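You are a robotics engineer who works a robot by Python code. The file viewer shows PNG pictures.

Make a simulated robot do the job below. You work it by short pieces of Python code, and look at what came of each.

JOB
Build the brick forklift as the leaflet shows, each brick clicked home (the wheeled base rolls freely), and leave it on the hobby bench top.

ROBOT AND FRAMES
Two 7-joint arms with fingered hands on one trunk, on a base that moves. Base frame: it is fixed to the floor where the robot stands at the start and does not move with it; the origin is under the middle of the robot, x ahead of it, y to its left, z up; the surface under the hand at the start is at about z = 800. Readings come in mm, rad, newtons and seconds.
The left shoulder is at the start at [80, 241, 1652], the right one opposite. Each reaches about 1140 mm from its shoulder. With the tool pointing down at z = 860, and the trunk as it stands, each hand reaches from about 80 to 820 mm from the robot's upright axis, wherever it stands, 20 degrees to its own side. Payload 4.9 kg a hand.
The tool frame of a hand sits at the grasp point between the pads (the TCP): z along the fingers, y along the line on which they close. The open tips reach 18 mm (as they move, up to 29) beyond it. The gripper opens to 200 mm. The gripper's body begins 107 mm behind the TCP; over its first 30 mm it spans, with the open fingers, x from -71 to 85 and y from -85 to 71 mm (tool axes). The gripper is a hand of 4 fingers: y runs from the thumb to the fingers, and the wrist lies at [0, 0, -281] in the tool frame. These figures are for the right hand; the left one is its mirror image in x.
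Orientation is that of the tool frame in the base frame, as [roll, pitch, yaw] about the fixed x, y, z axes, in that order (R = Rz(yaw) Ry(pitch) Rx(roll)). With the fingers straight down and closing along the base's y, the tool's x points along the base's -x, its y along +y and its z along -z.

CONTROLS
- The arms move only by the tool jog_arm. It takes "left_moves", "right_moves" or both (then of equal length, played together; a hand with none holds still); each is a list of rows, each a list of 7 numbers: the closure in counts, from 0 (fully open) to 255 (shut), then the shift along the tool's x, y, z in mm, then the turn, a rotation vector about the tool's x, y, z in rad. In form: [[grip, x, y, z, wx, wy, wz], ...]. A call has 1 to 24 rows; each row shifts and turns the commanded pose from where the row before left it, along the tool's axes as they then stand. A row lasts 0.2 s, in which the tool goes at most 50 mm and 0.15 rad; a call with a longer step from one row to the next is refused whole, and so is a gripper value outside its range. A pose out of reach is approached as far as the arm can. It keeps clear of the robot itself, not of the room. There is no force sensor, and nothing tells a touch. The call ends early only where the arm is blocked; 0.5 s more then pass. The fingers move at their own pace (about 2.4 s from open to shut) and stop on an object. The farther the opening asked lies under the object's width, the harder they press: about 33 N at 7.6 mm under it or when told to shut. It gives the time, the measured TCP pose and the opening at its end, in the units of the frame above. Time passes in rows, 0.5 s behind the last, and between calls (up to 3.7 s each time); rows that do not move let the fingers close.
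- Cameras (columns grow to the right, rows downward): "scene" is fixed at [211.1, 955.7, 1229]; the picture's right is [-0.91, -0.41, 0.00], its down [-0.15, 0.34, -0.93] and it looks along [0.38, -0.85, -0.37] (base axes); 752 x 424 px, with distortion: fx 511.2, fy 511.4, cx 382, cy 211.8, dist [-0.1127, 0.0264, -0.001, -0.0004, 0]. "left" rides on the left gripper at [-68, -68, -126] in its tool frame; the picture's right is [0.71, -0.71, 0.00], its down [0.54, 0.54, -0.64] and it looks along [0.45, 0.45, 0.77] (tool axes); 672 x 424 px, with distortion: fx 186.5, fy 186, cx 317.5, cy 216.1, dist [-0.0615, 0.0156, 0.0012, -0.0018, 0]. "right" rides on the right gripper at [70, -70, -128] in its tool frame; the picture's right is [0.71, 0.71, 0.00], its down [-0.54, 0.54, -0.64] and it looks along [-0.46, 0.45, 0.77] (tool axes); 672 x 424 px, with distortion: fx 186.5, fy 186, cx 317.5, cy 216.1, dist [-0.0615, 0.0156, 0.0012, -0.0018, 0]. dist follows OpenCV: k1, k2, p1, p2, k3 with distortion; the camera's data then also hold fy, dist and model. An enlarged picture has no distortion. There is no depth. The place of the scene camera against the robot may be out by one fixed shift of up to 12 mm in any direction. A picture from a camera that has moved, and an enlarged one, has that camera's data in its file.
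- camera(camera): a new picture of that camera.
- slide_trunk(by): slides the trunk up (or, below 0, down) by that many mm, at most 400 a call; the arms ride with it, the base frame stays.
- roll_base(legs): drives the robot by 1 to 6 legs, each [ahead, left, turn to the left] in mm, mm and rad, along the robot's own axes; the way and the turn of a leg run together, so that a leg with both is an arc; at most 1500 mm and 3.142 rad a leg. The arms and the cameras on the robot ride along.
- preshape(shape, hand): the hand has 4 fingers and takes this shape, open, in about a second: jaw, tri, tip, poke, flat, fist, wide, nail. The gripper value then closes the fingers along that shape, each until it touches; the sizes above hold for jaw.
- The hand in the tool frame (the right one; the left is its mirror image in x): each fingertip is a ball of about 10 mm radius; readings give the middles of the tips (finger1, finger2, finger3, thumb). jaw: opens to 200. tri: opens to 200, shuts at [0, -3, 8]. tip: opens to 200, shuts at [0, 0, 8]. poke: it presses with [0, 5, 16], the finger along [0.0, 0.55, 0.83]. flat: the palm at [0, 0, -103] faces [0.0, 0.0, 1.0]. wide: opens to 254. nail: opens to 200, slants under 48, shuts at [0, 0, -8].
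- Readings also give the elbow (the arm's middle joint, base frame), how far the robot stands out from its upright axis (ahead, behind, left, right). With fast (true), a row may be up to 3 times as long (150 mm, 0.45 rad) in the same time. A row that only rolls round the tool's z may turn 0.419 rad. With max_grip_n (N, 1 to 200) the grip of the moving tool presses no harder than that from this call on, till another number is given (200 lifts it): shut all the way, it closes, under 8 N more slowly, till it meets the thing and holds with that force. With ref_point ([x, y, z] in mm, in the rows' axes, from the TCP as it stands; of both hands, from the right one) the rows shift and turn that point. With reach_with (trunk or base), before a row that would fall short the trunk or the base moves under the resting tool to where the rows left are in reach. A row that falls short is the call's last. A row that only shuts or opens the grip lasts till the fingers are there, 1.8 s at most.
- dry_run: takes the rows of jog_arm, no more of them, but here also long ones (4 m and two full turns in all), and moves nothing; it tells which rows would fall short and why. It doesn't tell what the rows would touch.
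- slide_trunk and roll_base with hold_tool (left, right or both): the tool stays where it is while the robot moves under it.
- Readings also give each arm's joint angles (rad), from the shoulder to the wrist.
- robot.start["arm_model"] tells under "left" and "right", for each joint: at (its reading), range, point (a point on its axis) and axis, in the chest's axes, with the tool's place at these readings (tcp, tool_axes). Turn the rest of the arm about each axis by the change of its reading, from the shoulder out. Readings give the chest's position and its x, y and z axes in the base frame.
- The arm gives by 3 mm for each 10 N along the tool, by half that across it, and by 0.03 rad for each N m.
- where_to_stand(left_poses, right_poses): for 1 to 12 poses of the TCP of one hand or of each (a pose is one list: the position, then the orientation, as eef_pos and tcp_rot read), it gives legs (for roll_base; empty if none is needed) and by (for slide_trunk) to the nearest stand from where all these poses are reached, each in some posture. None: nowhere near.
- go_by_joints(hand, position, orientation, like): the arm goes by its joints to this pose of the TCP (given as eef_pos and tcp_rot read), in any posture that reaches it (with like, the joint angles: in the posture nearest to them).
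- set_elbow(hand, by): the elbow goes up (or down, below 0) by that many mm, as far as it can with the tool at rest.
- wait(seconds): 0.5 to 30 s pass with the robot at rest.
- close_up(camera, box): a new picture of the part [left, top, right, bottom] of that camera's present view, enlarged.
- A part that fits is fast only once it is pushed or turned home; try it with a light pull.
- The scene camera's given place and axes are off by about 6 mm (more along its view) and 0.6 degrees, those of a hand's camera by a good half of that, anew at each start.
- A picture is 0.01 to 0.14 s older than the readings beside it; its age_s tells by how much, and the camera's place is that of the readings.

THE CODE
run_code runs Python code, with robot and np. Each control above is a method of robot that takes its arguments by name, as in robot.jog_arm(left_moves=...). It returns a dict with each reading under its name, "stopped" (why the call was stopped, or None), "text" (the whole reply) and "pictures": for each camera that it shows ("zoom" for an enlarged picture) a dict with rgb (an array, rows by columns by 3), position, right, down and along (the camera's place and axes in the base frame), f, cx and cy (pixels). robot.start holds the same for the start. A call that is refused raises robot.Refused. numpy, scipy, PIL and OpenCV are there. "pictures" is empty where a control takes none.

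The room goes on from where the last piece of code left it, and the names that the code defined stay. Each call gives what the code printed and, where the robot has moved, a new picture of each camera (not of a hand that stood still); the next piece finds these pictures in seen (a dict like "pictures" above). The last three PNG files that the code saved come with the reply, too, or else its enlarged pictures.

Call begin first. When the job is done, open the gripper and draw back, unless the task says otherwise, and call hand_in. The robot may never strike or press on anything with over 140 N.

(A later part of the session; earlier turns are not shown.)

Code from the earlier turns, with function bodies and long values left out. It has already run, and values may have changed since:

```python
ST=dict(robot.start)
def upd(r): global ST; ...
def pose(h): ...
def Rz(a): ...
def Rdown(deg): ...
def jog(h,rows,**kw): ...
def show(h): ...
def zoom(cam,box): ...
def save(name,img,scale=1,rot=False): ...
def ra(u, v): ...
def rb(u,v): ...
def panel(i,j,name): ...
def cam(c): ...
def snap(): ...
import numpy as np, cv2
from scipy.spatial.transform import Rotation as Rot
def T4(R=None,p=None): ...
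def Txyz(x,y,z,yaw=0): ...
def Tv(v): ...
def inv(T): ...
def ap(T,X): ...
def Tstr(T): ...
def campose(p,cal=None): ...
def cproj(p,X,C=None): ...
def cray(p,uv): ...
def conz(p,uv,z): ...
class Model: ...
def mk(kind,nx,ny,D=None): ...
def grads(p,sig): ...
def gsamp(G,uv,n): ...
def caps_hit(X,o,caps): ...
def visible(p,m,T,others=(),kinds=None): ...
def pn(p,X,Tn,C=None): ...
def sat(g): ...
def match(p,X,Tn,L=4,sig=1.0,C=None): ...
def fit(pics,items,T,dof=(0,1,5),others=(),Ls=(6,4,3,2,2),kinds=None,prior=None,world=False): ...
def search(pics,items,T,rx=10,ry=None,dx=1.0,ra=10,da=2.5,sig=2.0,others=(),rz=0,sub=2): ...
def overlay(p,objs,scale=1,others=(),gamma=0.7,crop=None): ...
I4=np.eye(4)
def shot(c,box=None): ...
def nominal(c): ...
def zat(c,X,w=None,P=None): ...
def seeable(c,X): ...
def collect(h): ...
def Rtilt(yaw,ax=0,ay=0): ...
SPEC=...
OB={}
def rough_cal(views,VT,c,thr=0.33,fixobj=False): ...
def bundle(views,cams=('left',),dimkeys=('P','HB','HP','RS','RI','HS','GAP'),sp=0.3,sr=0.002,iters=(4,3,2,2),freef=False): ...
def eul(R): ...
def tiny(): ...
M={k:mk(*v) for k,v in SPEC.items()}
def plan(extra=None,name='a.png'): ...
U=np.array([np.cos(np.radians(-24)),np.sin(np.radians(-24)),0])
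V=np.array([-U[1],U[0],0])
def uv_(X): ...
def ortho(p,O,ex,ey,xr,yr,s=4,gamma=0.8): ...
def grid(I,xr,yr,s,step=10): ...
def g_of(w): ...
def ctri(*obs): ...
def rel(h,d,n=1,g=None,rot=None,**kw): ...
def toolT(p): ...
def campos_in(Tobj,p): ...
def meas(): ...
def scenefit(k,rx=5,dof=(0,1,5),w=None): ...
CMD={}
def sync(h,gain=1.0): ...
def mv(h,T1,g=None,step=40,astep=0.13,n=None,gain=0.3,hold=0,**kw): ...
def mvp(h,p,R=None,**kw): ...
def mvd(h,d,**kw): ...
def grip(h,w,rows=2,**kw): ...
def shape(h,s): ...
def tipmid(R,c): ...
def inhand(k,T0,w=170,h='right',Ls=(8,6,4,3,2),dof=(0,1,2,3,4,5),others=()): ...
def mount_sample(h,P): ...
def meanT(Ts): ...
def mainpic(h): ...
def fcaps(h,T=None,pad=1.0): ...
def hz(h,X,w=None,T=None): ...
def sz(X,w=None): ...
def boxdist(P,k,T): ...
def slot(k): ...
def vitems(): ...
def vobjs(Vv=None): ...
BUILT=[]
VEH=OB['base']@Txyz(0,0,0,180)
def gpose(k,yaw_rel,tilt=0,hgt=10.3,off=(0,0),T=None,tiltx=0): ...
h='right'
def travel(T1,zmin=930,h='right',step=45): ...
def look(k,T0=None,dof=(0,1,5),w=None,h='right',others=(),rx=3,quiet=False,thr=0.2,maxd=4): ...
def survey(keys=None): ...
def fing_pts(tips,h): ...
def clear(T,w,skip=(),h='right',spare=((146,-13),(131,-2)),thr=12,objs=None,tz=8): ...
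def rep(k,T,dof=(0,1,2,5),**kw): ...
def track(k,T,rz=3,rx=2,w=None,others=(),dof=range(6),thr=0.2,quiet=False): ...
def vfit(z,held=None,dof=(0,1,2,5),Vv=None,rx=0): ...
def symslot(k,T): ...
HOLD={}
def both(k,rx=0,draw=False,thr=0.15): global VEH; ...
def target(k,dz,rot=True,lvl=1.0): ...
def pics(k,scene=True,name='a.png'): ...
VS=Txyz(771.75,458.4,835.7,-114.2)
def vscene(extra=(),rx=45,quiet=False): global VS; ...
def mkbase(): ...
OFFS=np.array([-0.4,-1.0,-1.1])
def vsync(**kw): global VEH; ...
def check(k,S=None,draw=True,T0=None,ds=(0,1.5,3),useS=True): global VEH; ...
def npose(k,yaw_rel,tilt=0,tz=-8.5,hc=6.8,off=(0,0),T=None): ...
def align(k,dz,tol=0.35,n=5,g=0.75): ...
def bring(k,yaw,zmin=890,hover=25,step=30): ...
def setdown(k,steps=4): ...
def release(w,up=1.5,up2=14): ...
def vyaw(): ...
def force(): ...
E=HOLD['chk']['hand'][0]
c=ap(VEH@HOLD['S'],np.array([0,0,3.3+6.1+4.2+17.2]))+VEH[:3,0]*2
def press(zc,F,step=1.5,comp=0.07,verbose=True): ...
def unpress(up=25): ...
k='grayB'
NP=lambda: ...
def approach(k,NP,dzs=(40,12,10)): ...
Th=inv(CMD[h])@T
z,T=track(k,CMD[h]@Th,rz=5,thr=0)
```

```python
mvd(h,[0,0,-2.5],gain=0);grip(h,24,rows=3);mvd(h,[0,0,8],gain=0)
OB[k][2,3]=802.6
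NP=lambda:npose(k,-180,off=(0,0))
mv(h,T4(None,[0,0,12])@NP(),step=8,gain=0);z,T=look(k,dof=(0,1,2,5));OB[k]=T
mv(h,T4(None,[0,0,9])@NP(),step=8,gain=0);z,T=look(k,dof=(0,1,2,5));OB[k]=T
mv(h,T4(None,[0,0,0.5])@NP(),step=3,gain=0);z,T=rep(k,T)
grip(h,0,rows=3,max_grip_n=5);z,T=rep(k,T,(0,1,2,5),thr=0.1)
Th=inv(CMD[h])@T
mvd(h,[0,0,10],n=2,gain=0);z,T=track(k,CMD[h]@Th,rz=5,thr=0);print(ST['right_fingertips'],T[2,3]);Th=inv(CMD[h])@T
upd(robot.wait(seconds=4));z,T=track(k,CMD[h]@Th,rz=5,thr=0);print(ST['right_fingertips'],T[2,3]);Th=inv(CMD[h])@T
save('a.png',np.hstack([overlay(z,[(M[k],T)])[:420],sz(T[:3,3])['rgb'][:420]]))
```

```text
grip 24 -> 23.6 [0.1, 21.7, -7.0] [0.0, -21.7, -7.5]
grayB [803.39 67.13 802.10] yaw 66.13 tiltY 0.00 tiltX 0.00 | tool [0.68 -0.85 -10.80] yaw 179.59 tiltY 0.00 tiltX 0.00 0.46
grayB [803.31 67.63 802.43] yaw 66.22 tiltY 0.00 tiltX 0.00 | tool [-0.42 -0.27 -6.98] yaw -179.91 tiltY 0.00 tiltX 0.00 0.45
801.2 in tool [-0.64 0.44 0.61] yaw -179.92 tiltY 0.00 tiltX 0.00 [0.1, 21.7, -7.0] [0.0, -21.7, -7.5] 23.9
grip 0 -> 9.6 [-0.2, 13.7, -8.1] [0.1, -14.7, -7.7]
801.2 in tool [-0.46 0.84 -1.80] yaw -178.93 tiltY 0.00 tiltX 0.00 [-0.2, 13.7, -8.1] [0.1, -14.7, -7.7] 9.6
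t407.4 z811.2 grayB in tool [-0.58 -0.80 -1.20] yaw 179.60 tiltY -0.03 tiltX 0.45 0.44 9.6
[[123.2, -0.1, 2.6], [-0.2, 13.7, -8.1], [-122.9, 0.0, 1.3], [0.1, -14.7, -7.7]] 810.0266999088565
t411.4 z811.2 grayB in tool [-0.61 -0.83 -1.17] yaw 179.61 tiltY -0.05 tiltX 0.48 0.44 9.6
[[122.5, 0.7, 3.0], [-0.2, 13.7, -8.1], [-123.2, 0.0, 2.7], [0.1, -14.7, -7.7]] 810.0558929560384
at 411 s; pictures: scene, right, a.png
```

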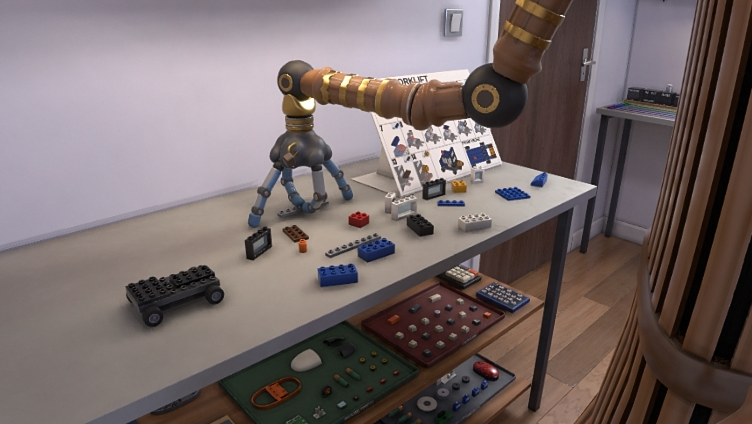

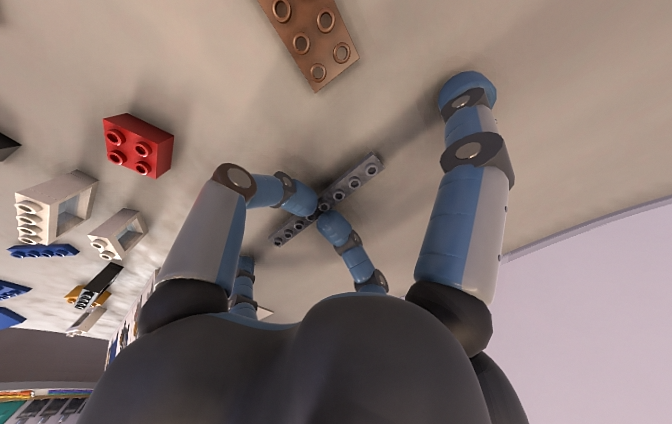

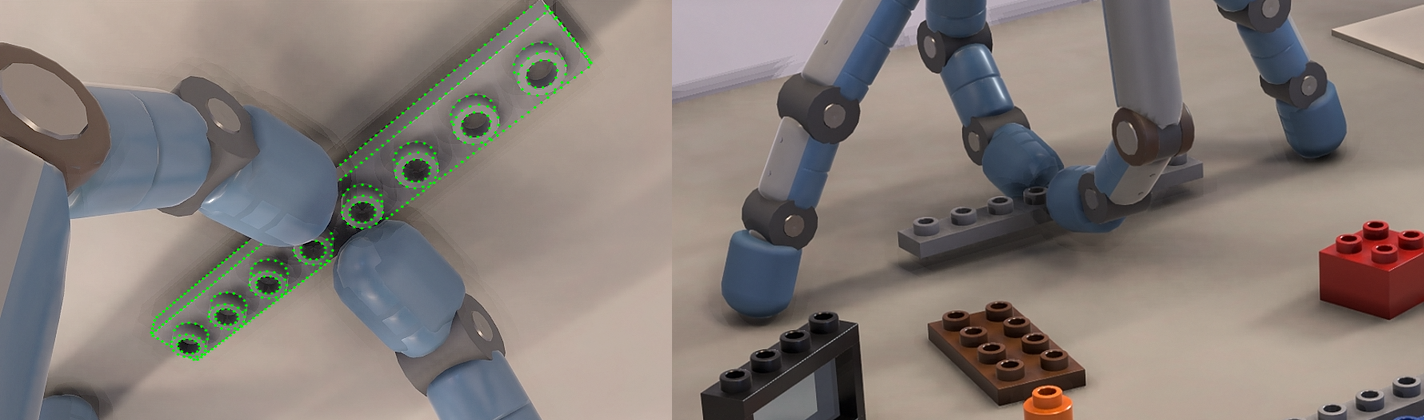

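```python
HOLD['T']=Th
mvd(h,[0,0,30],step=10);upd(robot.wait(seconds=3));z,T=track(k,CMD[h]@Th);print(ST['right_fingertips']);HOLD['T']=inv(CMD[h])@T
bring(k,-114,hover=30);print(ST['right_fingertips'])
align(k,22,1.0,1);pics(k)
save('b.png',sz(ap(VS,np.array([-60,20,10.])))['rgb'])
```

```text
t415.3 z841.4 grayB in tool [-0.57 -0.77 -1.23] yaw 179.62 tiltY -0.05 tiltX 0.34 0.43 9.6
[[121.8, -0.2, 2.8], [-0.2, 13.7, -8.1], [-122.1, 0.1, 3.1], [0.1, -14.7, -7.7]]
scene veh [779.35 478.25 835.70] yaw -114.43 til moved [0.1 0.1] 0.42
right [780.9 423.  866.2] [   0.26    0.11 -113.88] open 7.9 q [-0.5   0.45 -0.05  1.27  0.02 -1.71  0.96] t 420.2
scene veh [779.43 478.20 835.70] yaw -114.46 til moved [0.02 0.1 ] 0.38
t420 z866.2 err(veh axes) [0.30 0.38 29.43] yaw 0.16 tiltY -0.04 tiltX 1.20 | inhand [ 0.65 -0.37  1.89] veh [779.08 477.66 834.54] 0.38 7.9
[[121.8, -0.3, 3.2], [-0.2, 13.7, -8.1], [-121.7, 0.0, 4.4], [-0.1, -13.7, -8.8]]
t421 z858.7 err(veh axes) [0.07 0.55 21.94] yaw -0.21 tiltY -0.00 tiltX -1.92 | inhand [ 0.63 -0.25  2.01] veh [778.51 477.87 834.47] 0.37 7.7
at 421 s; pictures: scene, right, a.png, b.png
```

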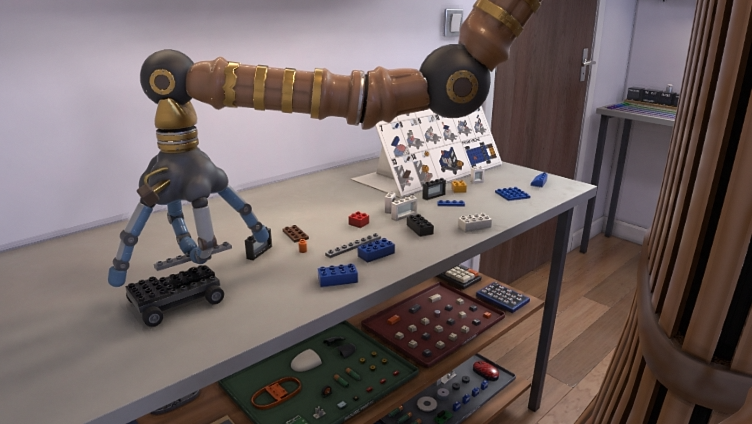

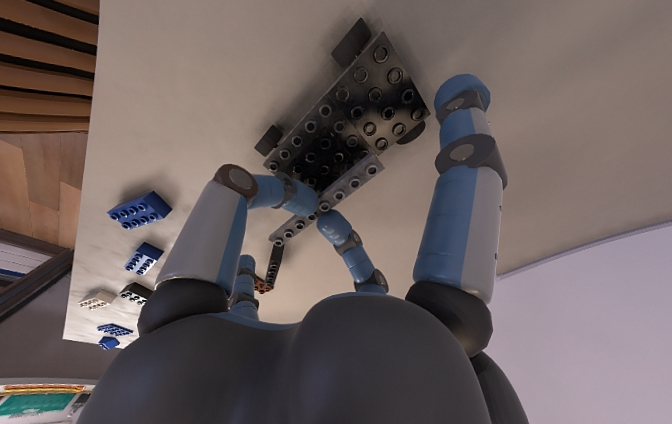

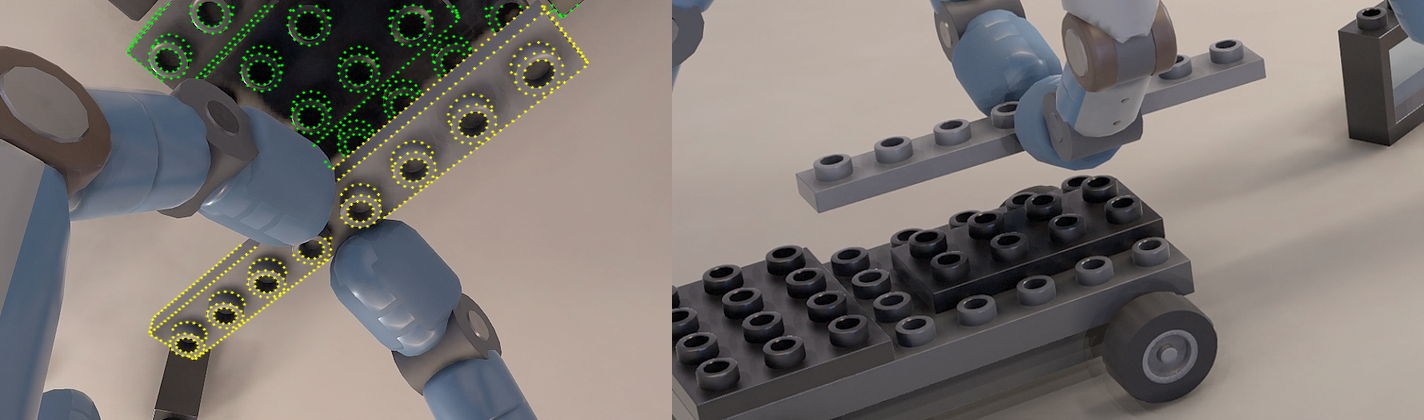

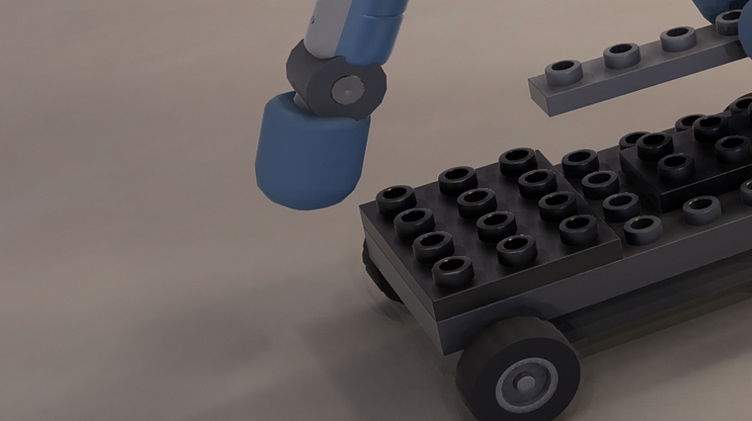

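```python
HOLD['bias']=np.zeros(3);HOLD['fixR']=None
def target(k,dz):
    S=T4(None,[0,0,dz])@VEH@T4(None,HOLD['bias'])@HOLD['S'];T1=S@inv(HOLD['T'])
    if HOLD['fixR'] is not None:   # keep the hand's tilt, correct yaw and place only
        R=HOLD['fixR'];Rp=R@HOLD['T'][:3,:3];a_=np.arctan2(S[1,0],S[0,0])-np.arctan2(Rp[1,0],Rp[0,0])
        if SPEC[k][0]!='round': R=Rz(a_)@R
        T1=T4(R,S[:3,3]-R@HOLD['T'][:3,3])
    return T1
def align(k,dz,tol=0.35,n=5,g=0.75,tz=1.0):
    for i in range(n):
        T1=target(k,dz)
        if i>0:
            D=inv(CMD[h])@T1;v=np.r_[D[:3,3],Rot.from_matrix(D[:3,:3]).as_rotvec()]*g;T1=CMD[h]@Tv(v)
        mv(h,T1,step=4,gain=0);E=both(k)
        yaw=abs(np.degrees(np.arctan2(E[1,0],E[0,0]))) if SPEC[k][0]!='round' else 0
        if np.hypot(*(E[:2,3]-HOLD['bias'][:2]))<tol and yaw<0.4 and abs(E[2,3]-dz)<tz: return True
    return False
HOLD['fixR']=Rdown(-114);HOLD['bias']=np.array([0.25,0.15,0])
align(k,12,1.0,1);align(k,8.5,0.5,3);print(ST['right_fingertips'])
for dz in(7,6,5):
    align(k,dz,0.5,1)
pics(k)
```

```text
t423 z848.8 err(veh axes) [1.21 -0.37 11.65] yaw -0.17 tiltY -0.03 tiltX -1.15 | inhand [ 0.63 -0.26  2.  ] veh [779.2  478.54 834.83] 0.35 7.7
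t423 z845.6 err(veh axes) [-0.54 0.09 8.55] yaw 0.35 tiltY -0.02 tiltX -1.20 | inhand [ 0.66 -0.29  1.95] veh [779.25 477.85 834.83] 0.35 7.7
t424 z845.6 err(veh axes) [-0.41 0.02 9.02] yaw -0.12 tiltY -0.02 tiltX 0.08 | inhand [ 0.68 -0.29  1.8 ] veh [778.97 477.38 834.47] 0.35 8.1
t424 z845.2 err(veh axes) [-0.46 0.02 8.96] yaw -0.13 tiltY -0.01 tiltX 0.29 | inhand [ 0.69 -0.28  1.76] veh [778.75 476.85 834.19] 0.35 8.1
[[121.8, -0.3, 3.2], [-0.5, 13.9, -7.4], [-121.7, 0.0, 4.4], [-0.1, -13.7, -8.8]]
t424 z843.2 err(veh axes) [-0.78 0.69 7.26] yaw -0.16 tiltY -0.09 tiltX -0.35 | inhand [ 0.59 -0.15  1.86] veh [777.8  475.98 833.83] 0.36 8.3
t425 z842.0 err(veh axes) [-0.90 0.43 6.81] yaw 0.32 tiltY 0.10 tiltX -3.92 | inhand [0.59 0.19 1.62] veh [777.7  474.93 833.26] 0.34 8.6
t426 z840.2 err(veh axes) [-0.99 0.27 6.45] yaw 0.22 tiltY 0.92 tiltX -7.45 | inhand [0.68 0.39 1.32] veh [777.58 473.87 832.11] 0.35 9.4
at 426 s; pictures: scene, right, a.png
```

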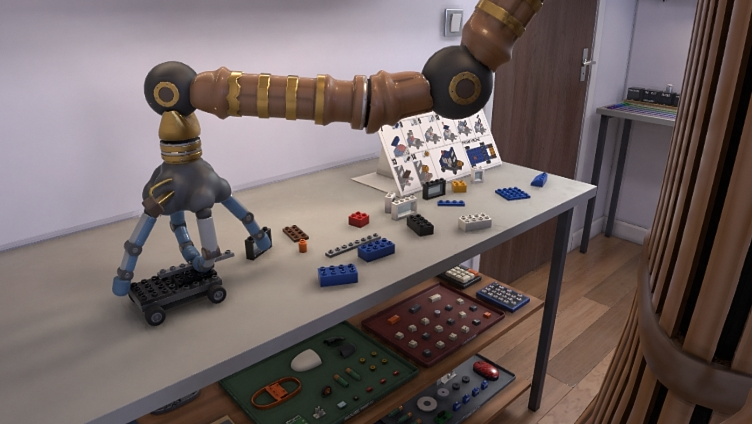

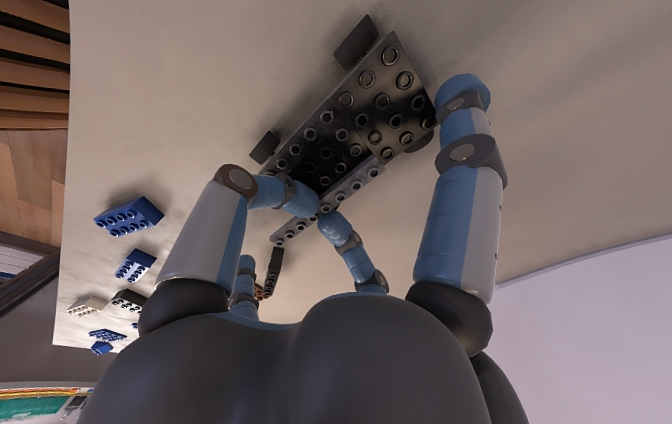

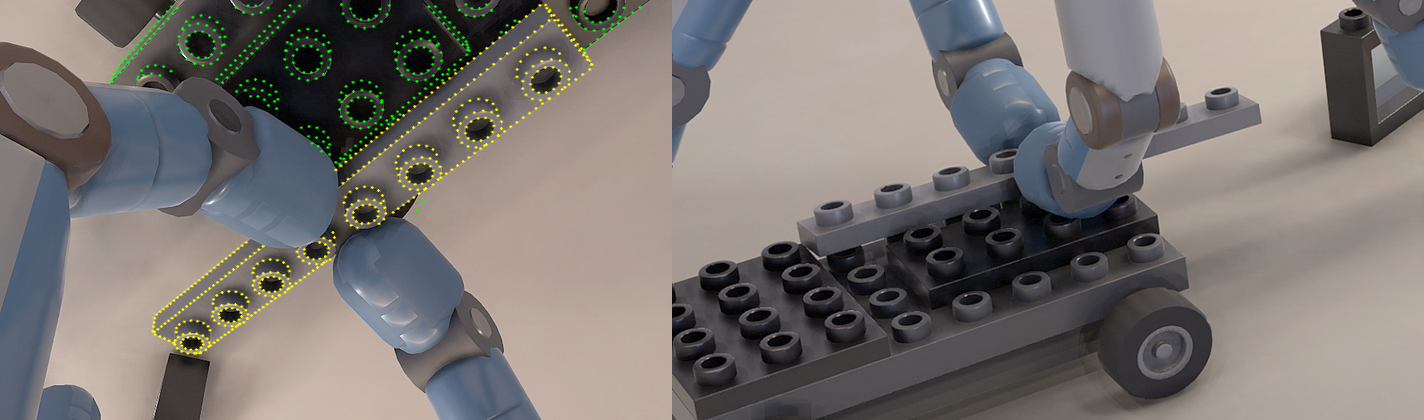

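```python
mvd(h,[0,0,6],step=2,gain=0);mvd(h,[0,0,30],step=8,gain=0.3)
z,T=track(k,CMD[h]@HOLD['T']);HOLD['T']=inv(CMD[h])@T
spot=U*660+V*760;Tp=Txyz(spot[0],spot[1],802.7,66)
G=T4(Rdown(-114),Tp[:3,3]-Rdown(-114)@HOLD['T'][:3,3])
mv(h,T4(None,[0,0,65])@G,step=25);mv(h,T4(None,[0,0,12])@G,step=12);z,T=track(k,CMD[h]@HOLD['T'])
mv(h,T4(None,[0,0,0.0])@G,step=3,gain=0);z,T=track(k,CMD[h]@HOLD['T'])
grip(h,24,rows=3);mvd(h,[0,0,12],gain=0.3)
OB[k]=Txyz(T[0,3],T[1,3],802.6,np.degrees(np.arctan2(T[1,0],T[0,0])))
z,T=look(k,dof=(0,1,2,5));OB[k]=T
NP=lambda:npose(k,-180,off=(8,0),hc=13.2,tz=-8)
mv(h,T4(None,[0,0,4])@NP(),step=4,gain=0);z,T=look(k,dof=(0,1,2,5));OB[k]=T
mv(h,NP(),step=2,gain=0);z,T=rep(k,T)
grip(h,0,rows=4,max_grip_n=4);z,T=rep(k,T,(0,1,2,5),thr=0.1);Th=inv(CMD[h])@T
mvd(h,[0,0,8],n=2,gain=0);z,T=track(k,CMD[h]@Th,rz=8,thr=0);print(ST['right_fingertips'],T[2,3]);Th=inv(CMD[h])@T
upd(robot.wait(seconds=4));z,T=track(k,CMD[h]@Th,rz=5,thr=0);print(ST['right_fingertips'],T[2,3]);Th=inv(CMD[h])@T
save('a.png',np.hstack([overlay(z,[(M[k],T)])[:420],sz(T[:3,3])['rgb'][:420]]))
```

```text
t427.9 z876.3 grayB in tool [-0.72 -0.73 -2.12] yaw 179.58 tiltY -0.47 tiltX -7.39 0.44 8.8
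!! off right [ 0.45  0.75 -9.98 -0.    0.   -0.  ]
t431.0 z826.8 grayB in tool [-0.74 -0.09 -2.43] yaw 179.53 tiltY -0.46 tiltX -3.83 0.37 8.8
t432.7 z804.8 grayB in tool [-1.18 0.48 -0.60] yaw -179.96 tiltY -1.92 tiltX -25.33 0.3 7.7
grip 24 -> 25.3 [0.1, 22.6, -7.8] [0.6, -21.7, -8.2]
!! off right [ -2.43  -3.01 -17.48  -0.     0.    -0.  ]
grayB [915.70 424.02 802.70] yaw 64.83 tiltY 0.00 tiltX 0.00 | tool [-2.96 6.23 -31.63] yaw 178.83 tiltY 0.00 tiltX 0.21 0.15
Traceback (most recent call last):
  File "code69", line 10, in <module>
    z,T=look(k,dof=(0,1,2,5));OB[k]=T
        ~~~~^^^^^^^^^^^^^^^^^
  File "code40", line 10, in look
    save('bad.png',overlay(z,[(M[k],T)]));raise RuntimeError('poor fit for '+k)
                                          ^^^^^^^^^^^^^^^^^^^^^^^^^^^^^^^^^^^^^
RuntimeError: poor fit for grayB
at 435 s; pictures: scene, right, bad.png
```

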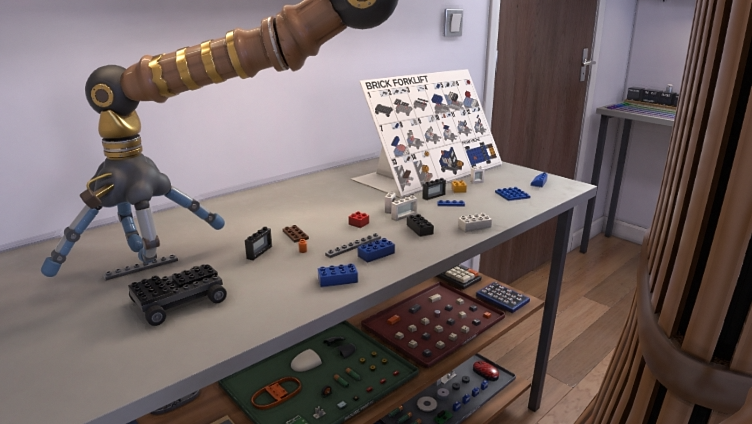

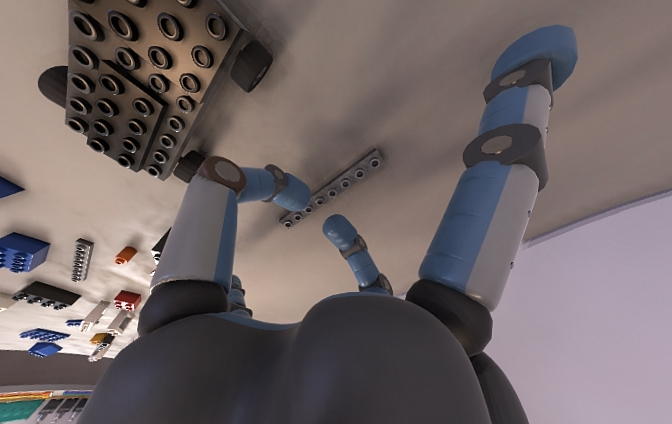

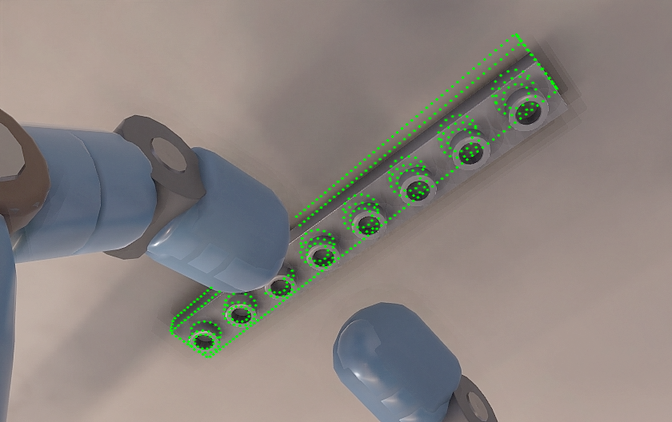

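```python
show(h);print(ST['chest position'])
def reach(T,h='right'):
    sh=np.array(ST['chest position'])+np.array(ST['chest axes']).T@np.array([73.5,-241 if h=='right' else 241,0])
    return np.linalg.norm(T[:3,3]-281*T[:3,2]-sh)
print(reach(CMD[h]))
_mv=mv
def mv(h,T1,**kw):
    if reach(T1,h)>842 and reach(T1,h)>reach(CMD[h],h): raise RuntimeError('too far: %.0f'%reach(T1,h))
    return _mv(h,T1,**kw)
sync(h);mvd(h,[0,0,40],step=10,gain=1);show(h);mvd(h,-U*10+[0,0,70],step=20,gain=1);show(h)
upd(robot.slide_trunk(by=-70));sync('right');sync('left');show(h);show('left');print(reach(T4(Rdown(-114),[915,424,808])))
z=sz([915,424,806]);T,s=search([z],[(M[k],I4)],Txyz(915,424,803.5,65),12,dx=1,ra=8,da=1,sub=4);T,i=fit([z],[(M[k],I4)],T);print(Tstr(T),i['sc']);OB[k]=T4(None,OFFS)@T
vsync()
```

```text
right [908.7 423.9 834.3] [   0.21    0.   -114.  ] open 25.3 q [-0.43  0.87 -0.06  0.45  0.04 -1.32  0.88] t 435.1
[144.5, 337.0, 1512.8]
860.7784834072768
right [909.6 422.5 874.5] [   0.09    0.   -114.  ] open 25.3 q [-0.42  0.81 -0.06  0.68  0.04 -1.48  0.88] t 436.8
right [900.3 427.3 945.1] [   0.21    0.11 -114.  ] open 25.3 q [-0.43  0.76 -0.05  0.94  0.04 -1.69  0.89] t 438.1
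right [901.1 426.7 874.6] [   0.21    0.11 -114.  ] open 25.3 q [-0.42  0.76 -0.06  0.94  0.04 -1.69  0.9 ] t 439.5
left [122.3 738.5 637.2] [ -0.38   0.17 -90.33] open 29.9 q [ 0.09 -1.04  0.39  1.94  0.4  -0.97 -0.53] t 439.5
847.4590330450332
[920.20 421.82 803.50] yaw 62.19 tiltY 0.00 tiltX 0.00 0.3934576572838122
scene veh [777.52 474.25 835.70] yaw -114.43 til moved [ 4.39 -0.11] 0.4
at 439 s; pictures: scene, right, left, 955_zoom.png, 956_zoom.png
```

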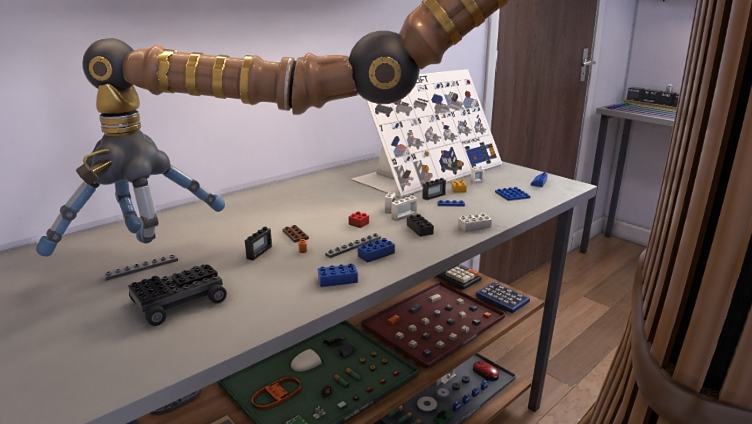

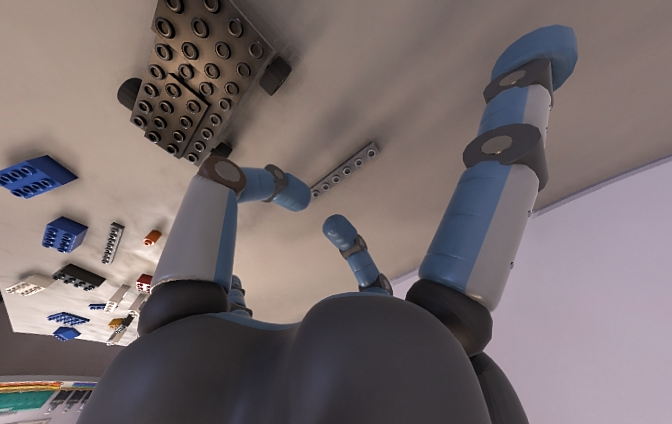

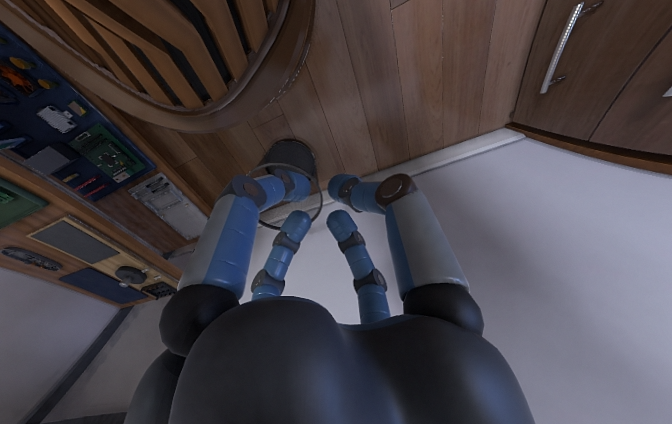

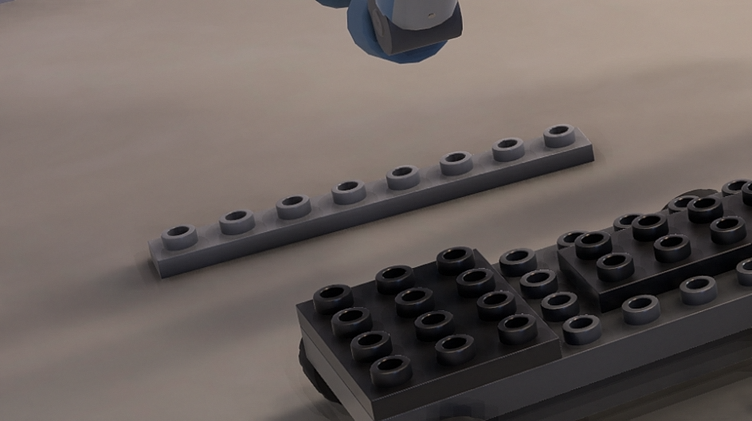

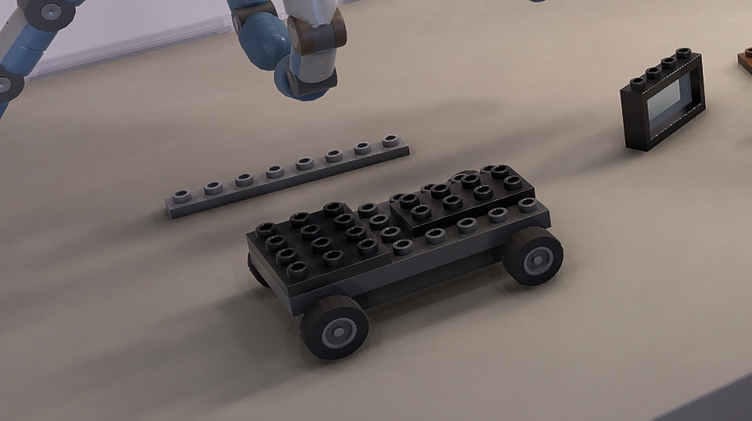

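```python
mvd(h,-U*60-V*40+[0,0,50],step=25)
upd(robot.slide_trunk(by=70));sync('right');sync('left')
r=upd(robot.roll_base(legs=[[0,0,0.436]],hold_tool='right'));print(r['stopped'],ST['robot x, y, heading']);sync('right');sync('left');show(h);print(ST['right_elbow'])
NP=lambda:npose(k,-180,off=(8,0),hc=13.2,tz=-8)
print(reach(NP()));OB[k][2,3]=802.6
z,T=approach(k,NP,(40,8,4))
mv(h,NP(),step=2,gain=0);z,T=rep(k,T)
grip(h,0,rows=4,max_grip_n=4);z,T=rep(k,T,(0,1,2,5),thr=0.1);Th=inv(CMD[h])@T
mvd(h,[0,0,8],n=2,gain=0);z,T=track(k,CMD[h]@Th,rz=8,thr=0);print(ST['right_fingertips'],T[2,3]);Th=inv(CMD[h])@T
upd(robot.wait(seconds=4));z,T=track(k,CMD[h]@Th,rz=5,thr=0);print(ST['right_fingertips'],T[2,3]);Th=inv(CMD[h])@T
save('a.png',np.hstack([overlay(z,[(M[k],T)])[:420],sz(T[:3,3])['rgb'][:420]]))
```

```text
None [145.5, 336.7, 0.426]
right [828.4 405.3 993.2] [  -0.03   -0.06 -114.68] open 25.3 q [ 0.64  0.5  -0.91  1.73  0.43 -2.02  1.25] t 451.6
[551.7, 131.3, 1132.3]
797.7358414671617
right [923.9 428.6 847.3] [   0.21   -0.23 -117.95] open 25.4 q [ 0.46  0.62 -0.85  1.13  0.45 -1.57  1.2 ] t 454.5
grayB [918.72 421.74 801.76] yaw 62.06 tiltY 0.00 tiltX 0.00 | tool [7.87 -1.43 -45.89] yaw 179.91 tiltY -0.07 tiltX 0.06 0.39
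grayB [919.99 422.50 801.36] yaw 61.91 tiltY 0.00 tiltX 0.00 | tool [6.74 0.76 -13.61] yaw 179.85 tiltY 0.00 tiltX 0.00 0.39
grayB [919.14 422.30 801.31] yaw 61.75 tiltY 0.00 tiltX 0.00 | tool [8.58 -0.65 -9.25] yaw 179.84 tiltY 0.00 tiltX 0.00 0.38
806.5 in tool [7.00 0.74 -4.15] yaw 179.85 tiltY 0.00 tiltX 0.00 [0.1, 22.6, -7.8] [0.6, -21.7, -8.2] 25.4
grip 0 -> 5.2 [-0.3, 13.7, -6.5] [0.2, -12.3, -7.0]
806.5 in tool [7.34 -0.21 -5.13] yaw 179.58 tiltY 0.00 tiltX 0.00 [-0.3, 13.7, -6.5] [0.2, -12.3, -7.0] 5.2
t460.9 z814.5 grayB in tool [7.28 -0.25 -5.07] yaw 179.59 tiltY -0.03 tiltX 1.64 0.42 5.0
[[127.4, -0.5, 1.6], [0.0, 14.7, -5.6], [-127.0, 0.3, -0.5], [0.2, -12.3, -7.0]] 809.4388877820973
t464.9 z814.5 grayB in tool [7.22 -0.29 -4.98] yaw 179.73 tiltY -0.06 tiltX -0.13 0.43 5.3
[[127.4, -0.5, 1.6], [0.5, 13.9, -6.7], [-127.0, 0.3, -0.5], [0.2, -12.3, -7.0]] 809.5313134465954
at 465 s; pictures: scene, right, left, a.png
```

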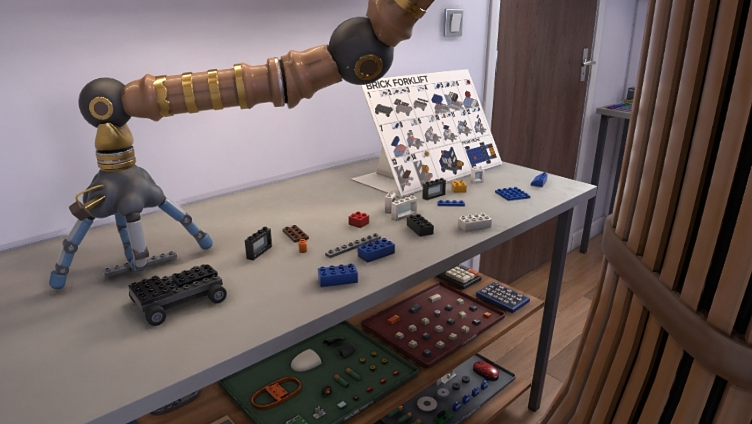

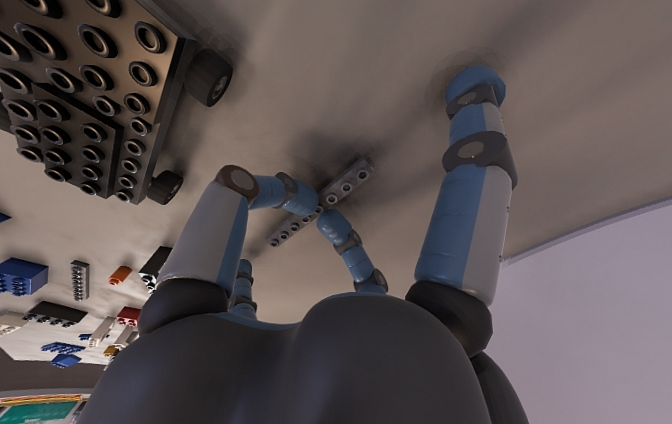

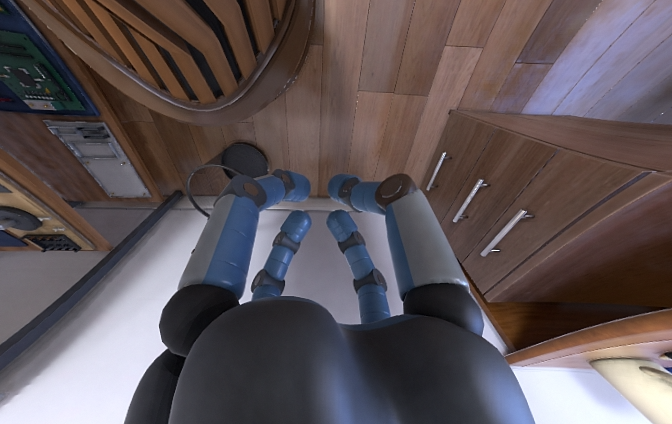

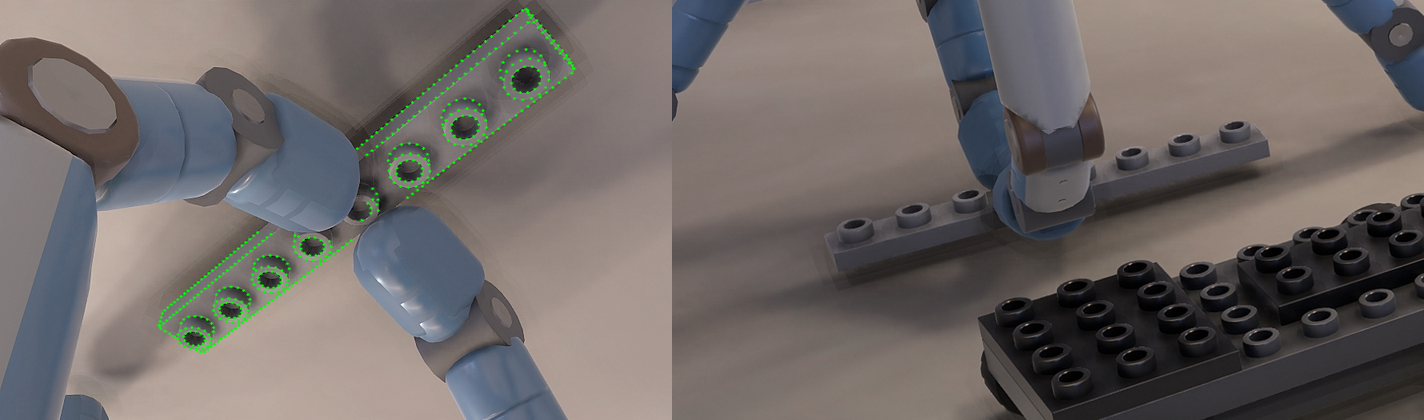

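```python
HOLD['T']=Th
mvd(h,[0,0,30],step=10)
bring(k,-114,hover=22,zmin=875)
align(k,12,1.0,1);align(k,8,0.4,4);print(ST['right_fingertips'])
for dz in(6.5,5.3):
    align(k,dz,0.45,2)
pics(k)
```

```text
scene veh [777.50 474.22 835.70] yaw -114.46 til moved [ 0.03 -0.01] 0.41
right [781.6 426.7 862.1] [  -0.38   -0.11 -114.45] open 5.5 q [ 0.66  0.32 -0.97  1.61  0.27 -1.78  1.2 ] t 468.7
scene veh [777.58 474.21 835.70] yaw -114.49 til moved [-0.02  0.08] 0.37
t469 z861.9 err(veh axes) [1.02 0.17 22.73] yaw -0.21 tiltY 0.18 tiltX 0.16 | inhand [-7.11 -0.34  4.93] veh [776.96 474.33 833.99] 0.37 5.5
t470 z851.2 err(veh axes) [-0.94 -0.89 11.69] yaw 0.17 tiltY 0.21 tiltX 0.15 | inhand [-7.14 -0.34  4.97] veh [777.58 472.8  834.26] 0.36 5.5
t470 z847.5 err(veh axes) [0.46 -0.10 8.43] yaw 0.16 tiltY 0.15 tiltX 0.18 | inhand [-7.22 -0.27  5.09] veh [778.11 472.79 833.7 ] 0.35 5.5
[[127.4, -0.5, 1.6], [0.5, 13.9, -6.7], [-127.0, 0.3, -0.5], [-0.1, -13.4, -6.7]]
t471 z845.6 err(veh axes) [0.36 0.67 6.18] yaw -0.39 tiltY 0.13 tiltX 0.21 | inhand [-7.23 -0.25  5.12] veh [777.33 473.08 833.99] 0.36 5.5
t472 z845.8 err(veh axes) [0.97 -0.22 7.79] yaw 0.10 tiltY 0.09 tiltX 0.04 | inhand [-7.29 -0.23  5.15] veh [778.35 473.44 832.59] 0.37 5.5
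t472 z843.3 err(veh axes) [0.53 -0.04 5.55] yaw 0.06 tiltY 0.13 tiltX -0.42 | inhand [-7.24 -0.25  5.04] veh [778.67 473.67 832.45] 0.36 5.6
at 472 s; pictures: scene, right, a.png
```

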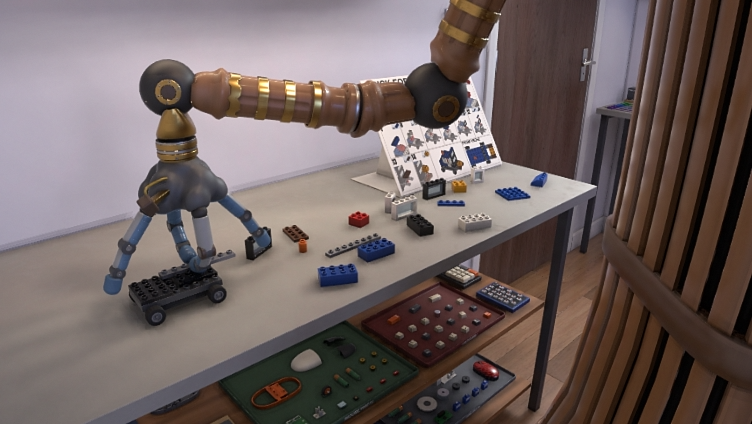

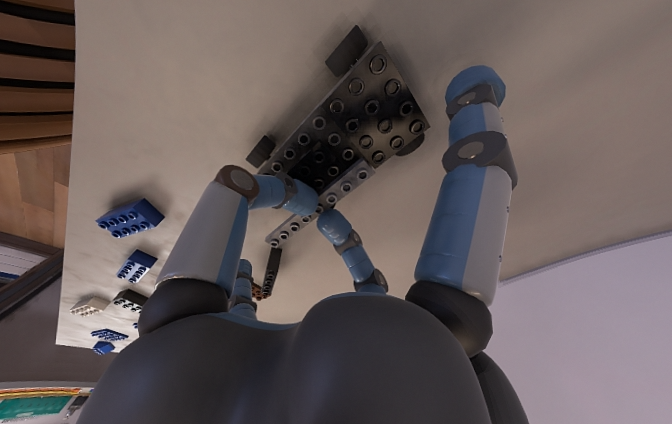

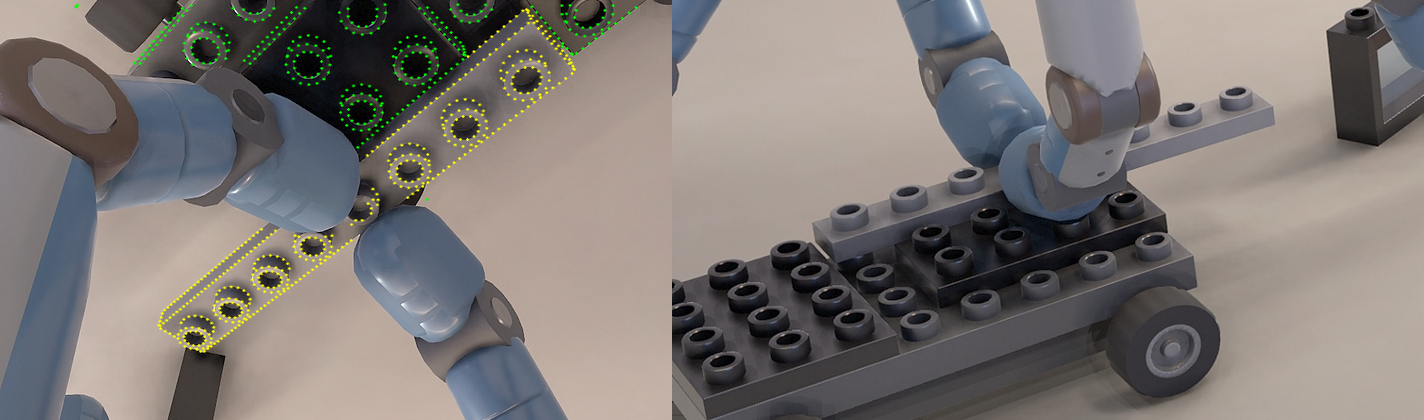

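```python
def loose(k,thr=0.25):
    T=check(k,T0=VEH@HOLD['S']@Txyz(0,0,3.2))
    if HOLD['chk']['hand'][1]<thr:
        print('retry with search')
        z=hz(h,ap(T,np.array([0,0,M[k].H*0.6])),max(112,SPEC[k][1]*22,SPEC[k][2]*30))
        T,s=search([z],[(M[k],I4)],VEH@HOLD['S']@Txyz(0,0,3.5),4,dx=0.5,ra=3,da=1,sub=5,sig=1.5,others=vobjs())
        T=check(k,T0=T)
    E,sc=HOLD['chk']['hand'];return E,sc
align(k,4.5,0.45,1)
release(22,0);E,sc=loose(k)
```

```text
t472 z842.3 err(veh axes) [0.46 0.60 5.45] yaw 0.09 tiltY 0.15 tiltX -1.68 | inhand [-7.23 -0.27  4.91] veh [778.44 474.07 831.63] 0.36 5.3
grip 22 -> 22.8 [0.4, 20.7, -8.1] [-0.6, -22.1, -7.9]
  hand grayB err [-1.14 0.17 0.65] yaw 0.70 tiltY 1.53 tiltX 1.85 sc 0.17 0.37 veh [777.74 474.53 833.34] yaw -114.61
  scene grayB err [0.07 0.81 1.48] yaw 0.14 tiltY -0.01 tiltX -0.05 sc 0.09 0.38 veh [777.50 474.17 835.70] yaw -114.44
retry with search
  hand grayB err [-1.39 -1.06 4.00] yaw 0.59 tiltY 1.25 tiltX 2.87 sc 0.21 0.36 veh [777.74 474.54 833.39] yaw -114.61
  scene grayB err [-0.87 0.13 4.09] yaw 1.27 tiltY -0.52 tiltX -0.88 sc 0.14 0.38 veh [777.46 474.20 835.70] yaw -114.42
at 475 s; pictures: scene, right, a.png
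```

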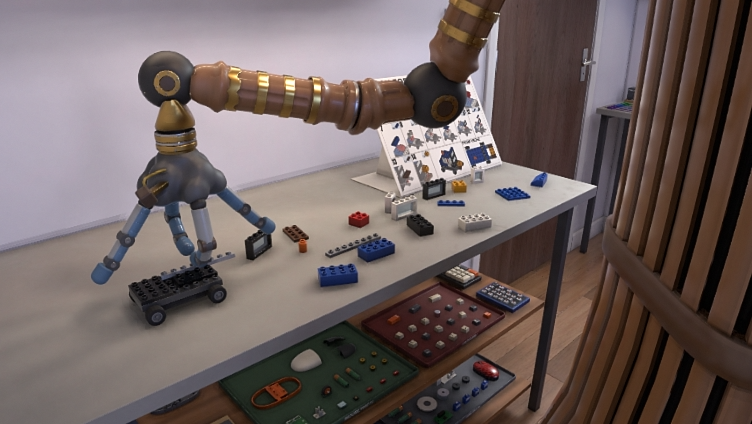

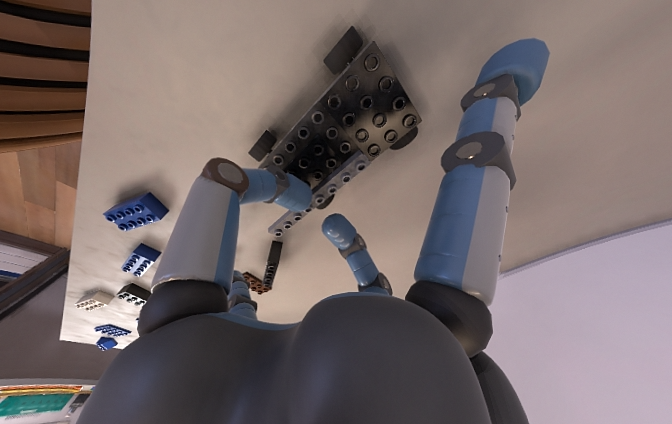

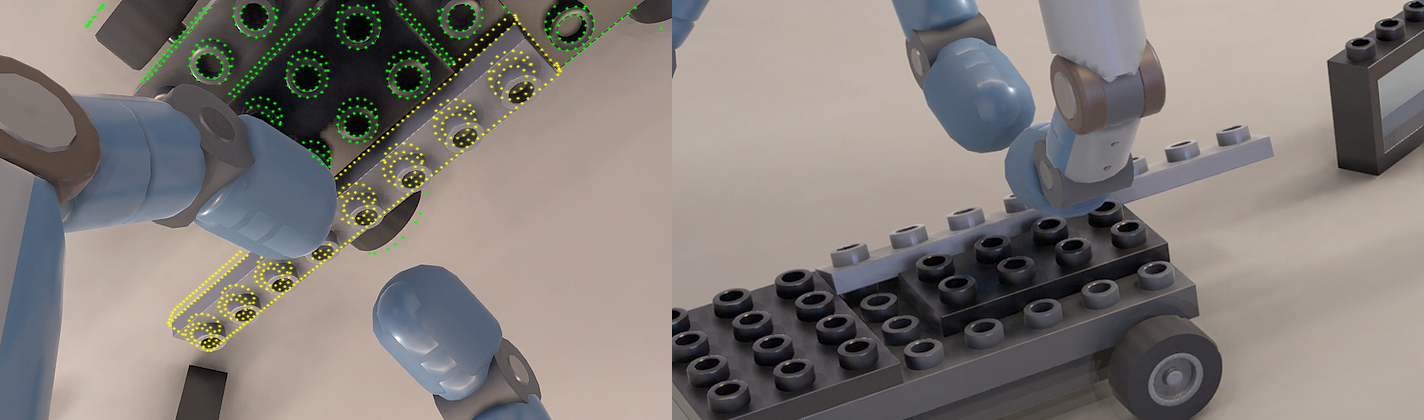

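```python
def freefit(k,rolls=(0,-10,10,-20,20),pitches=(0,),dz=3.5,rx=3):
    S=HOLD['S'];c=ap(VEH@S,np.array([0,0,M[k].H*0.6+dz]));z=hz(h,c,max(112,SPEC[k][1]*22,SPEC[k][2]*30));best=None
    oth=[o for o,n in zip(vobjs(),['base']+BUILT) if n!=k]
    for r_ in rolls:
        for p_ in pitches:
            T0=VEH@T4(None,S[:3,3]+[0,0,dz])@T4(Rot.from_euler('xy',[r_,p_],degrees=True).as_matrix()@S[:3,:3])
            T,s=search([z],[(M[k],I4)],T0,rx,dx=0.6,ra=1.5,da=1.5,sub=6,sig=1.5,others=oth)
            T,i=fit([z],[(M[k],I4)],T,range(6),others=oth,Ls=(10,8,6,4,3,2))
            if best is None or i['sc']>best[1]:best=(T,i['sc'])
            if i['sc']>0.36:break
        if best[1]>0.36:break
    T=best[0];Sw=VEH@S
    E=T4(VEH[:3,:3].T)@T4(None,T[:3,3]-Sw[:3,3])@T4(T[:3,:3]@Sw[:3,:3].T@VEH[:3,:3]);print('free',k,Tstr(E),round(best[1],2))
    HOLD['Tp']=T;HOLD['E']=E
    return z,T,E,best[1]
z,T,E,sc=freefit(k);save('a.png',overlay(z,[(M[k],T,(255,255,0))]+vobjs(),1.5))
```

```text
free grayB [-0.07 0.24 2.40] yaw -0.03 tiltY -0.12 tiltX -17.00 0.48
at 475 s; pictures: a.png
```

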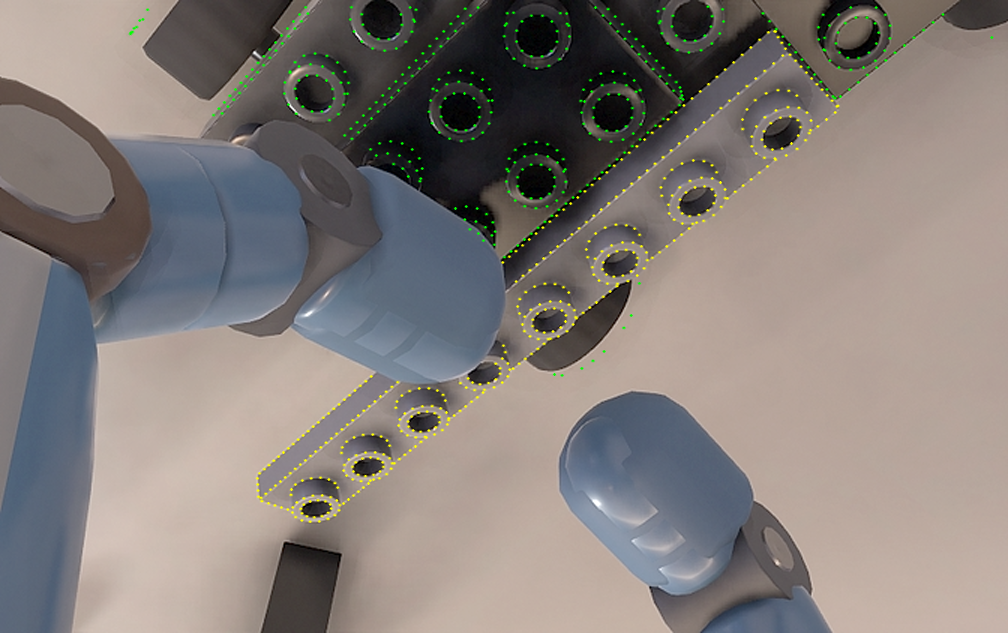

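```python
mvd(h,[0,0,45],step=15);shape(h,'tip');grip(h,13,rows=4,max_grip_n=200)
vsync(extra=[(M[k],VS@HOLD['S']@Txyz(0,0,3))])
def vp(x,y,z): return ap(VEH,np.array([x,y,z],float))
mvp(h,vp(24,25,13.9+17.2+14),Rdown(vyaw()+90),step=15,astep=0.14)
def vhand(k,T,rx=3):
    global VEH
    z2=hz(h,ap(VEH,np.array([HOLD['S'][0,3]*0.5,0,HOLD['S'][2,3]*0.7])),200)
    Vv,i=vfit([z2],(M[k],T),rx=rx)
    if i['sc']<0.2: save('bad.png',overlay(z2,vobjs(Vv)));raise RuntimeError('poor vehicle fit')
    VEH=Vv;OB['base']=VEH;print('veh',Tstr(VEH)[:34],round(i['sc'],2),'tcp in veh',ap(inv(VEH),CMD[h][:3,3]))
vhand(k,HOLD['Tp'])
mvp(h,vp(24,25,13.9+17.2+2),step=4,gain=0);vhand(k,HOLD['Tp']);z,T,E,sc=freefit(k,rolls=(-17,-8,0),dz=2.5,rx=1.2)
for i in range(3):
    mvd(h,VEH[:3,:3]@np.array([0,-0.8 if i else 0,-1.4]),gain=0);vhand(k,HOLD['Tp'],0);z,T,E,sc=freefit(k,rolls=(-17,-8,0),dz=2.5,rx=1.2)
save('a.png',np.hstack([overlay(z,[(M[k],T,(255,255,0))]+vobjs())[:420],sz(T[:3,3])['rgb'][:420]]))
```

```text
grip 13 -> 13.5 [-0.1, 14.5, 8.4] [0.2, -16.3, 8.5]
scene veh [777.57 474.14 835.70] yaw -114.47 til moved [-0.01 -0.07] 0.4
veh [776.98 473.04 834.71] yaw -114.44 0.39 tcp in veh [23.9  24.95 44.84]
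veh [777.09 473.14 834.70] yaw -114.16 0.38 tcp in veh [24.26 24.82 33.11]
free grayB [-0.26 0.55 1.81] yaw 0.26 tiltY 0.49 tiltX -16.78 0.41
veh [777.00 473.05 834.95] yaw -114.13 0.38 tcp in veh [24.15 24.85 31.45]
free grayB [-0.29 0.58 1.76] yaw 0.26 tiltY 0.51 tiltX -16.90 0.4
veh [776.98 472.98 834.71] yaw -114.14 0.38 tcp in veh [24.07 24.04 30.3 ]
free grayB [-0.26 0.58 1.75] yaw 0.25 tiltY 0.42 tiltX -16.82 0.41
veh [777.58 475.22 836.34] yaw -114.05 0.29 tcp in veh [26.4  23.57 27.26]
free grayB [-1.39 0.68 0.48] yaw 0.20 tiltY 0.53 tiltX -17.01 0.4
at 487 s; pictures: scene, right, a.png
```

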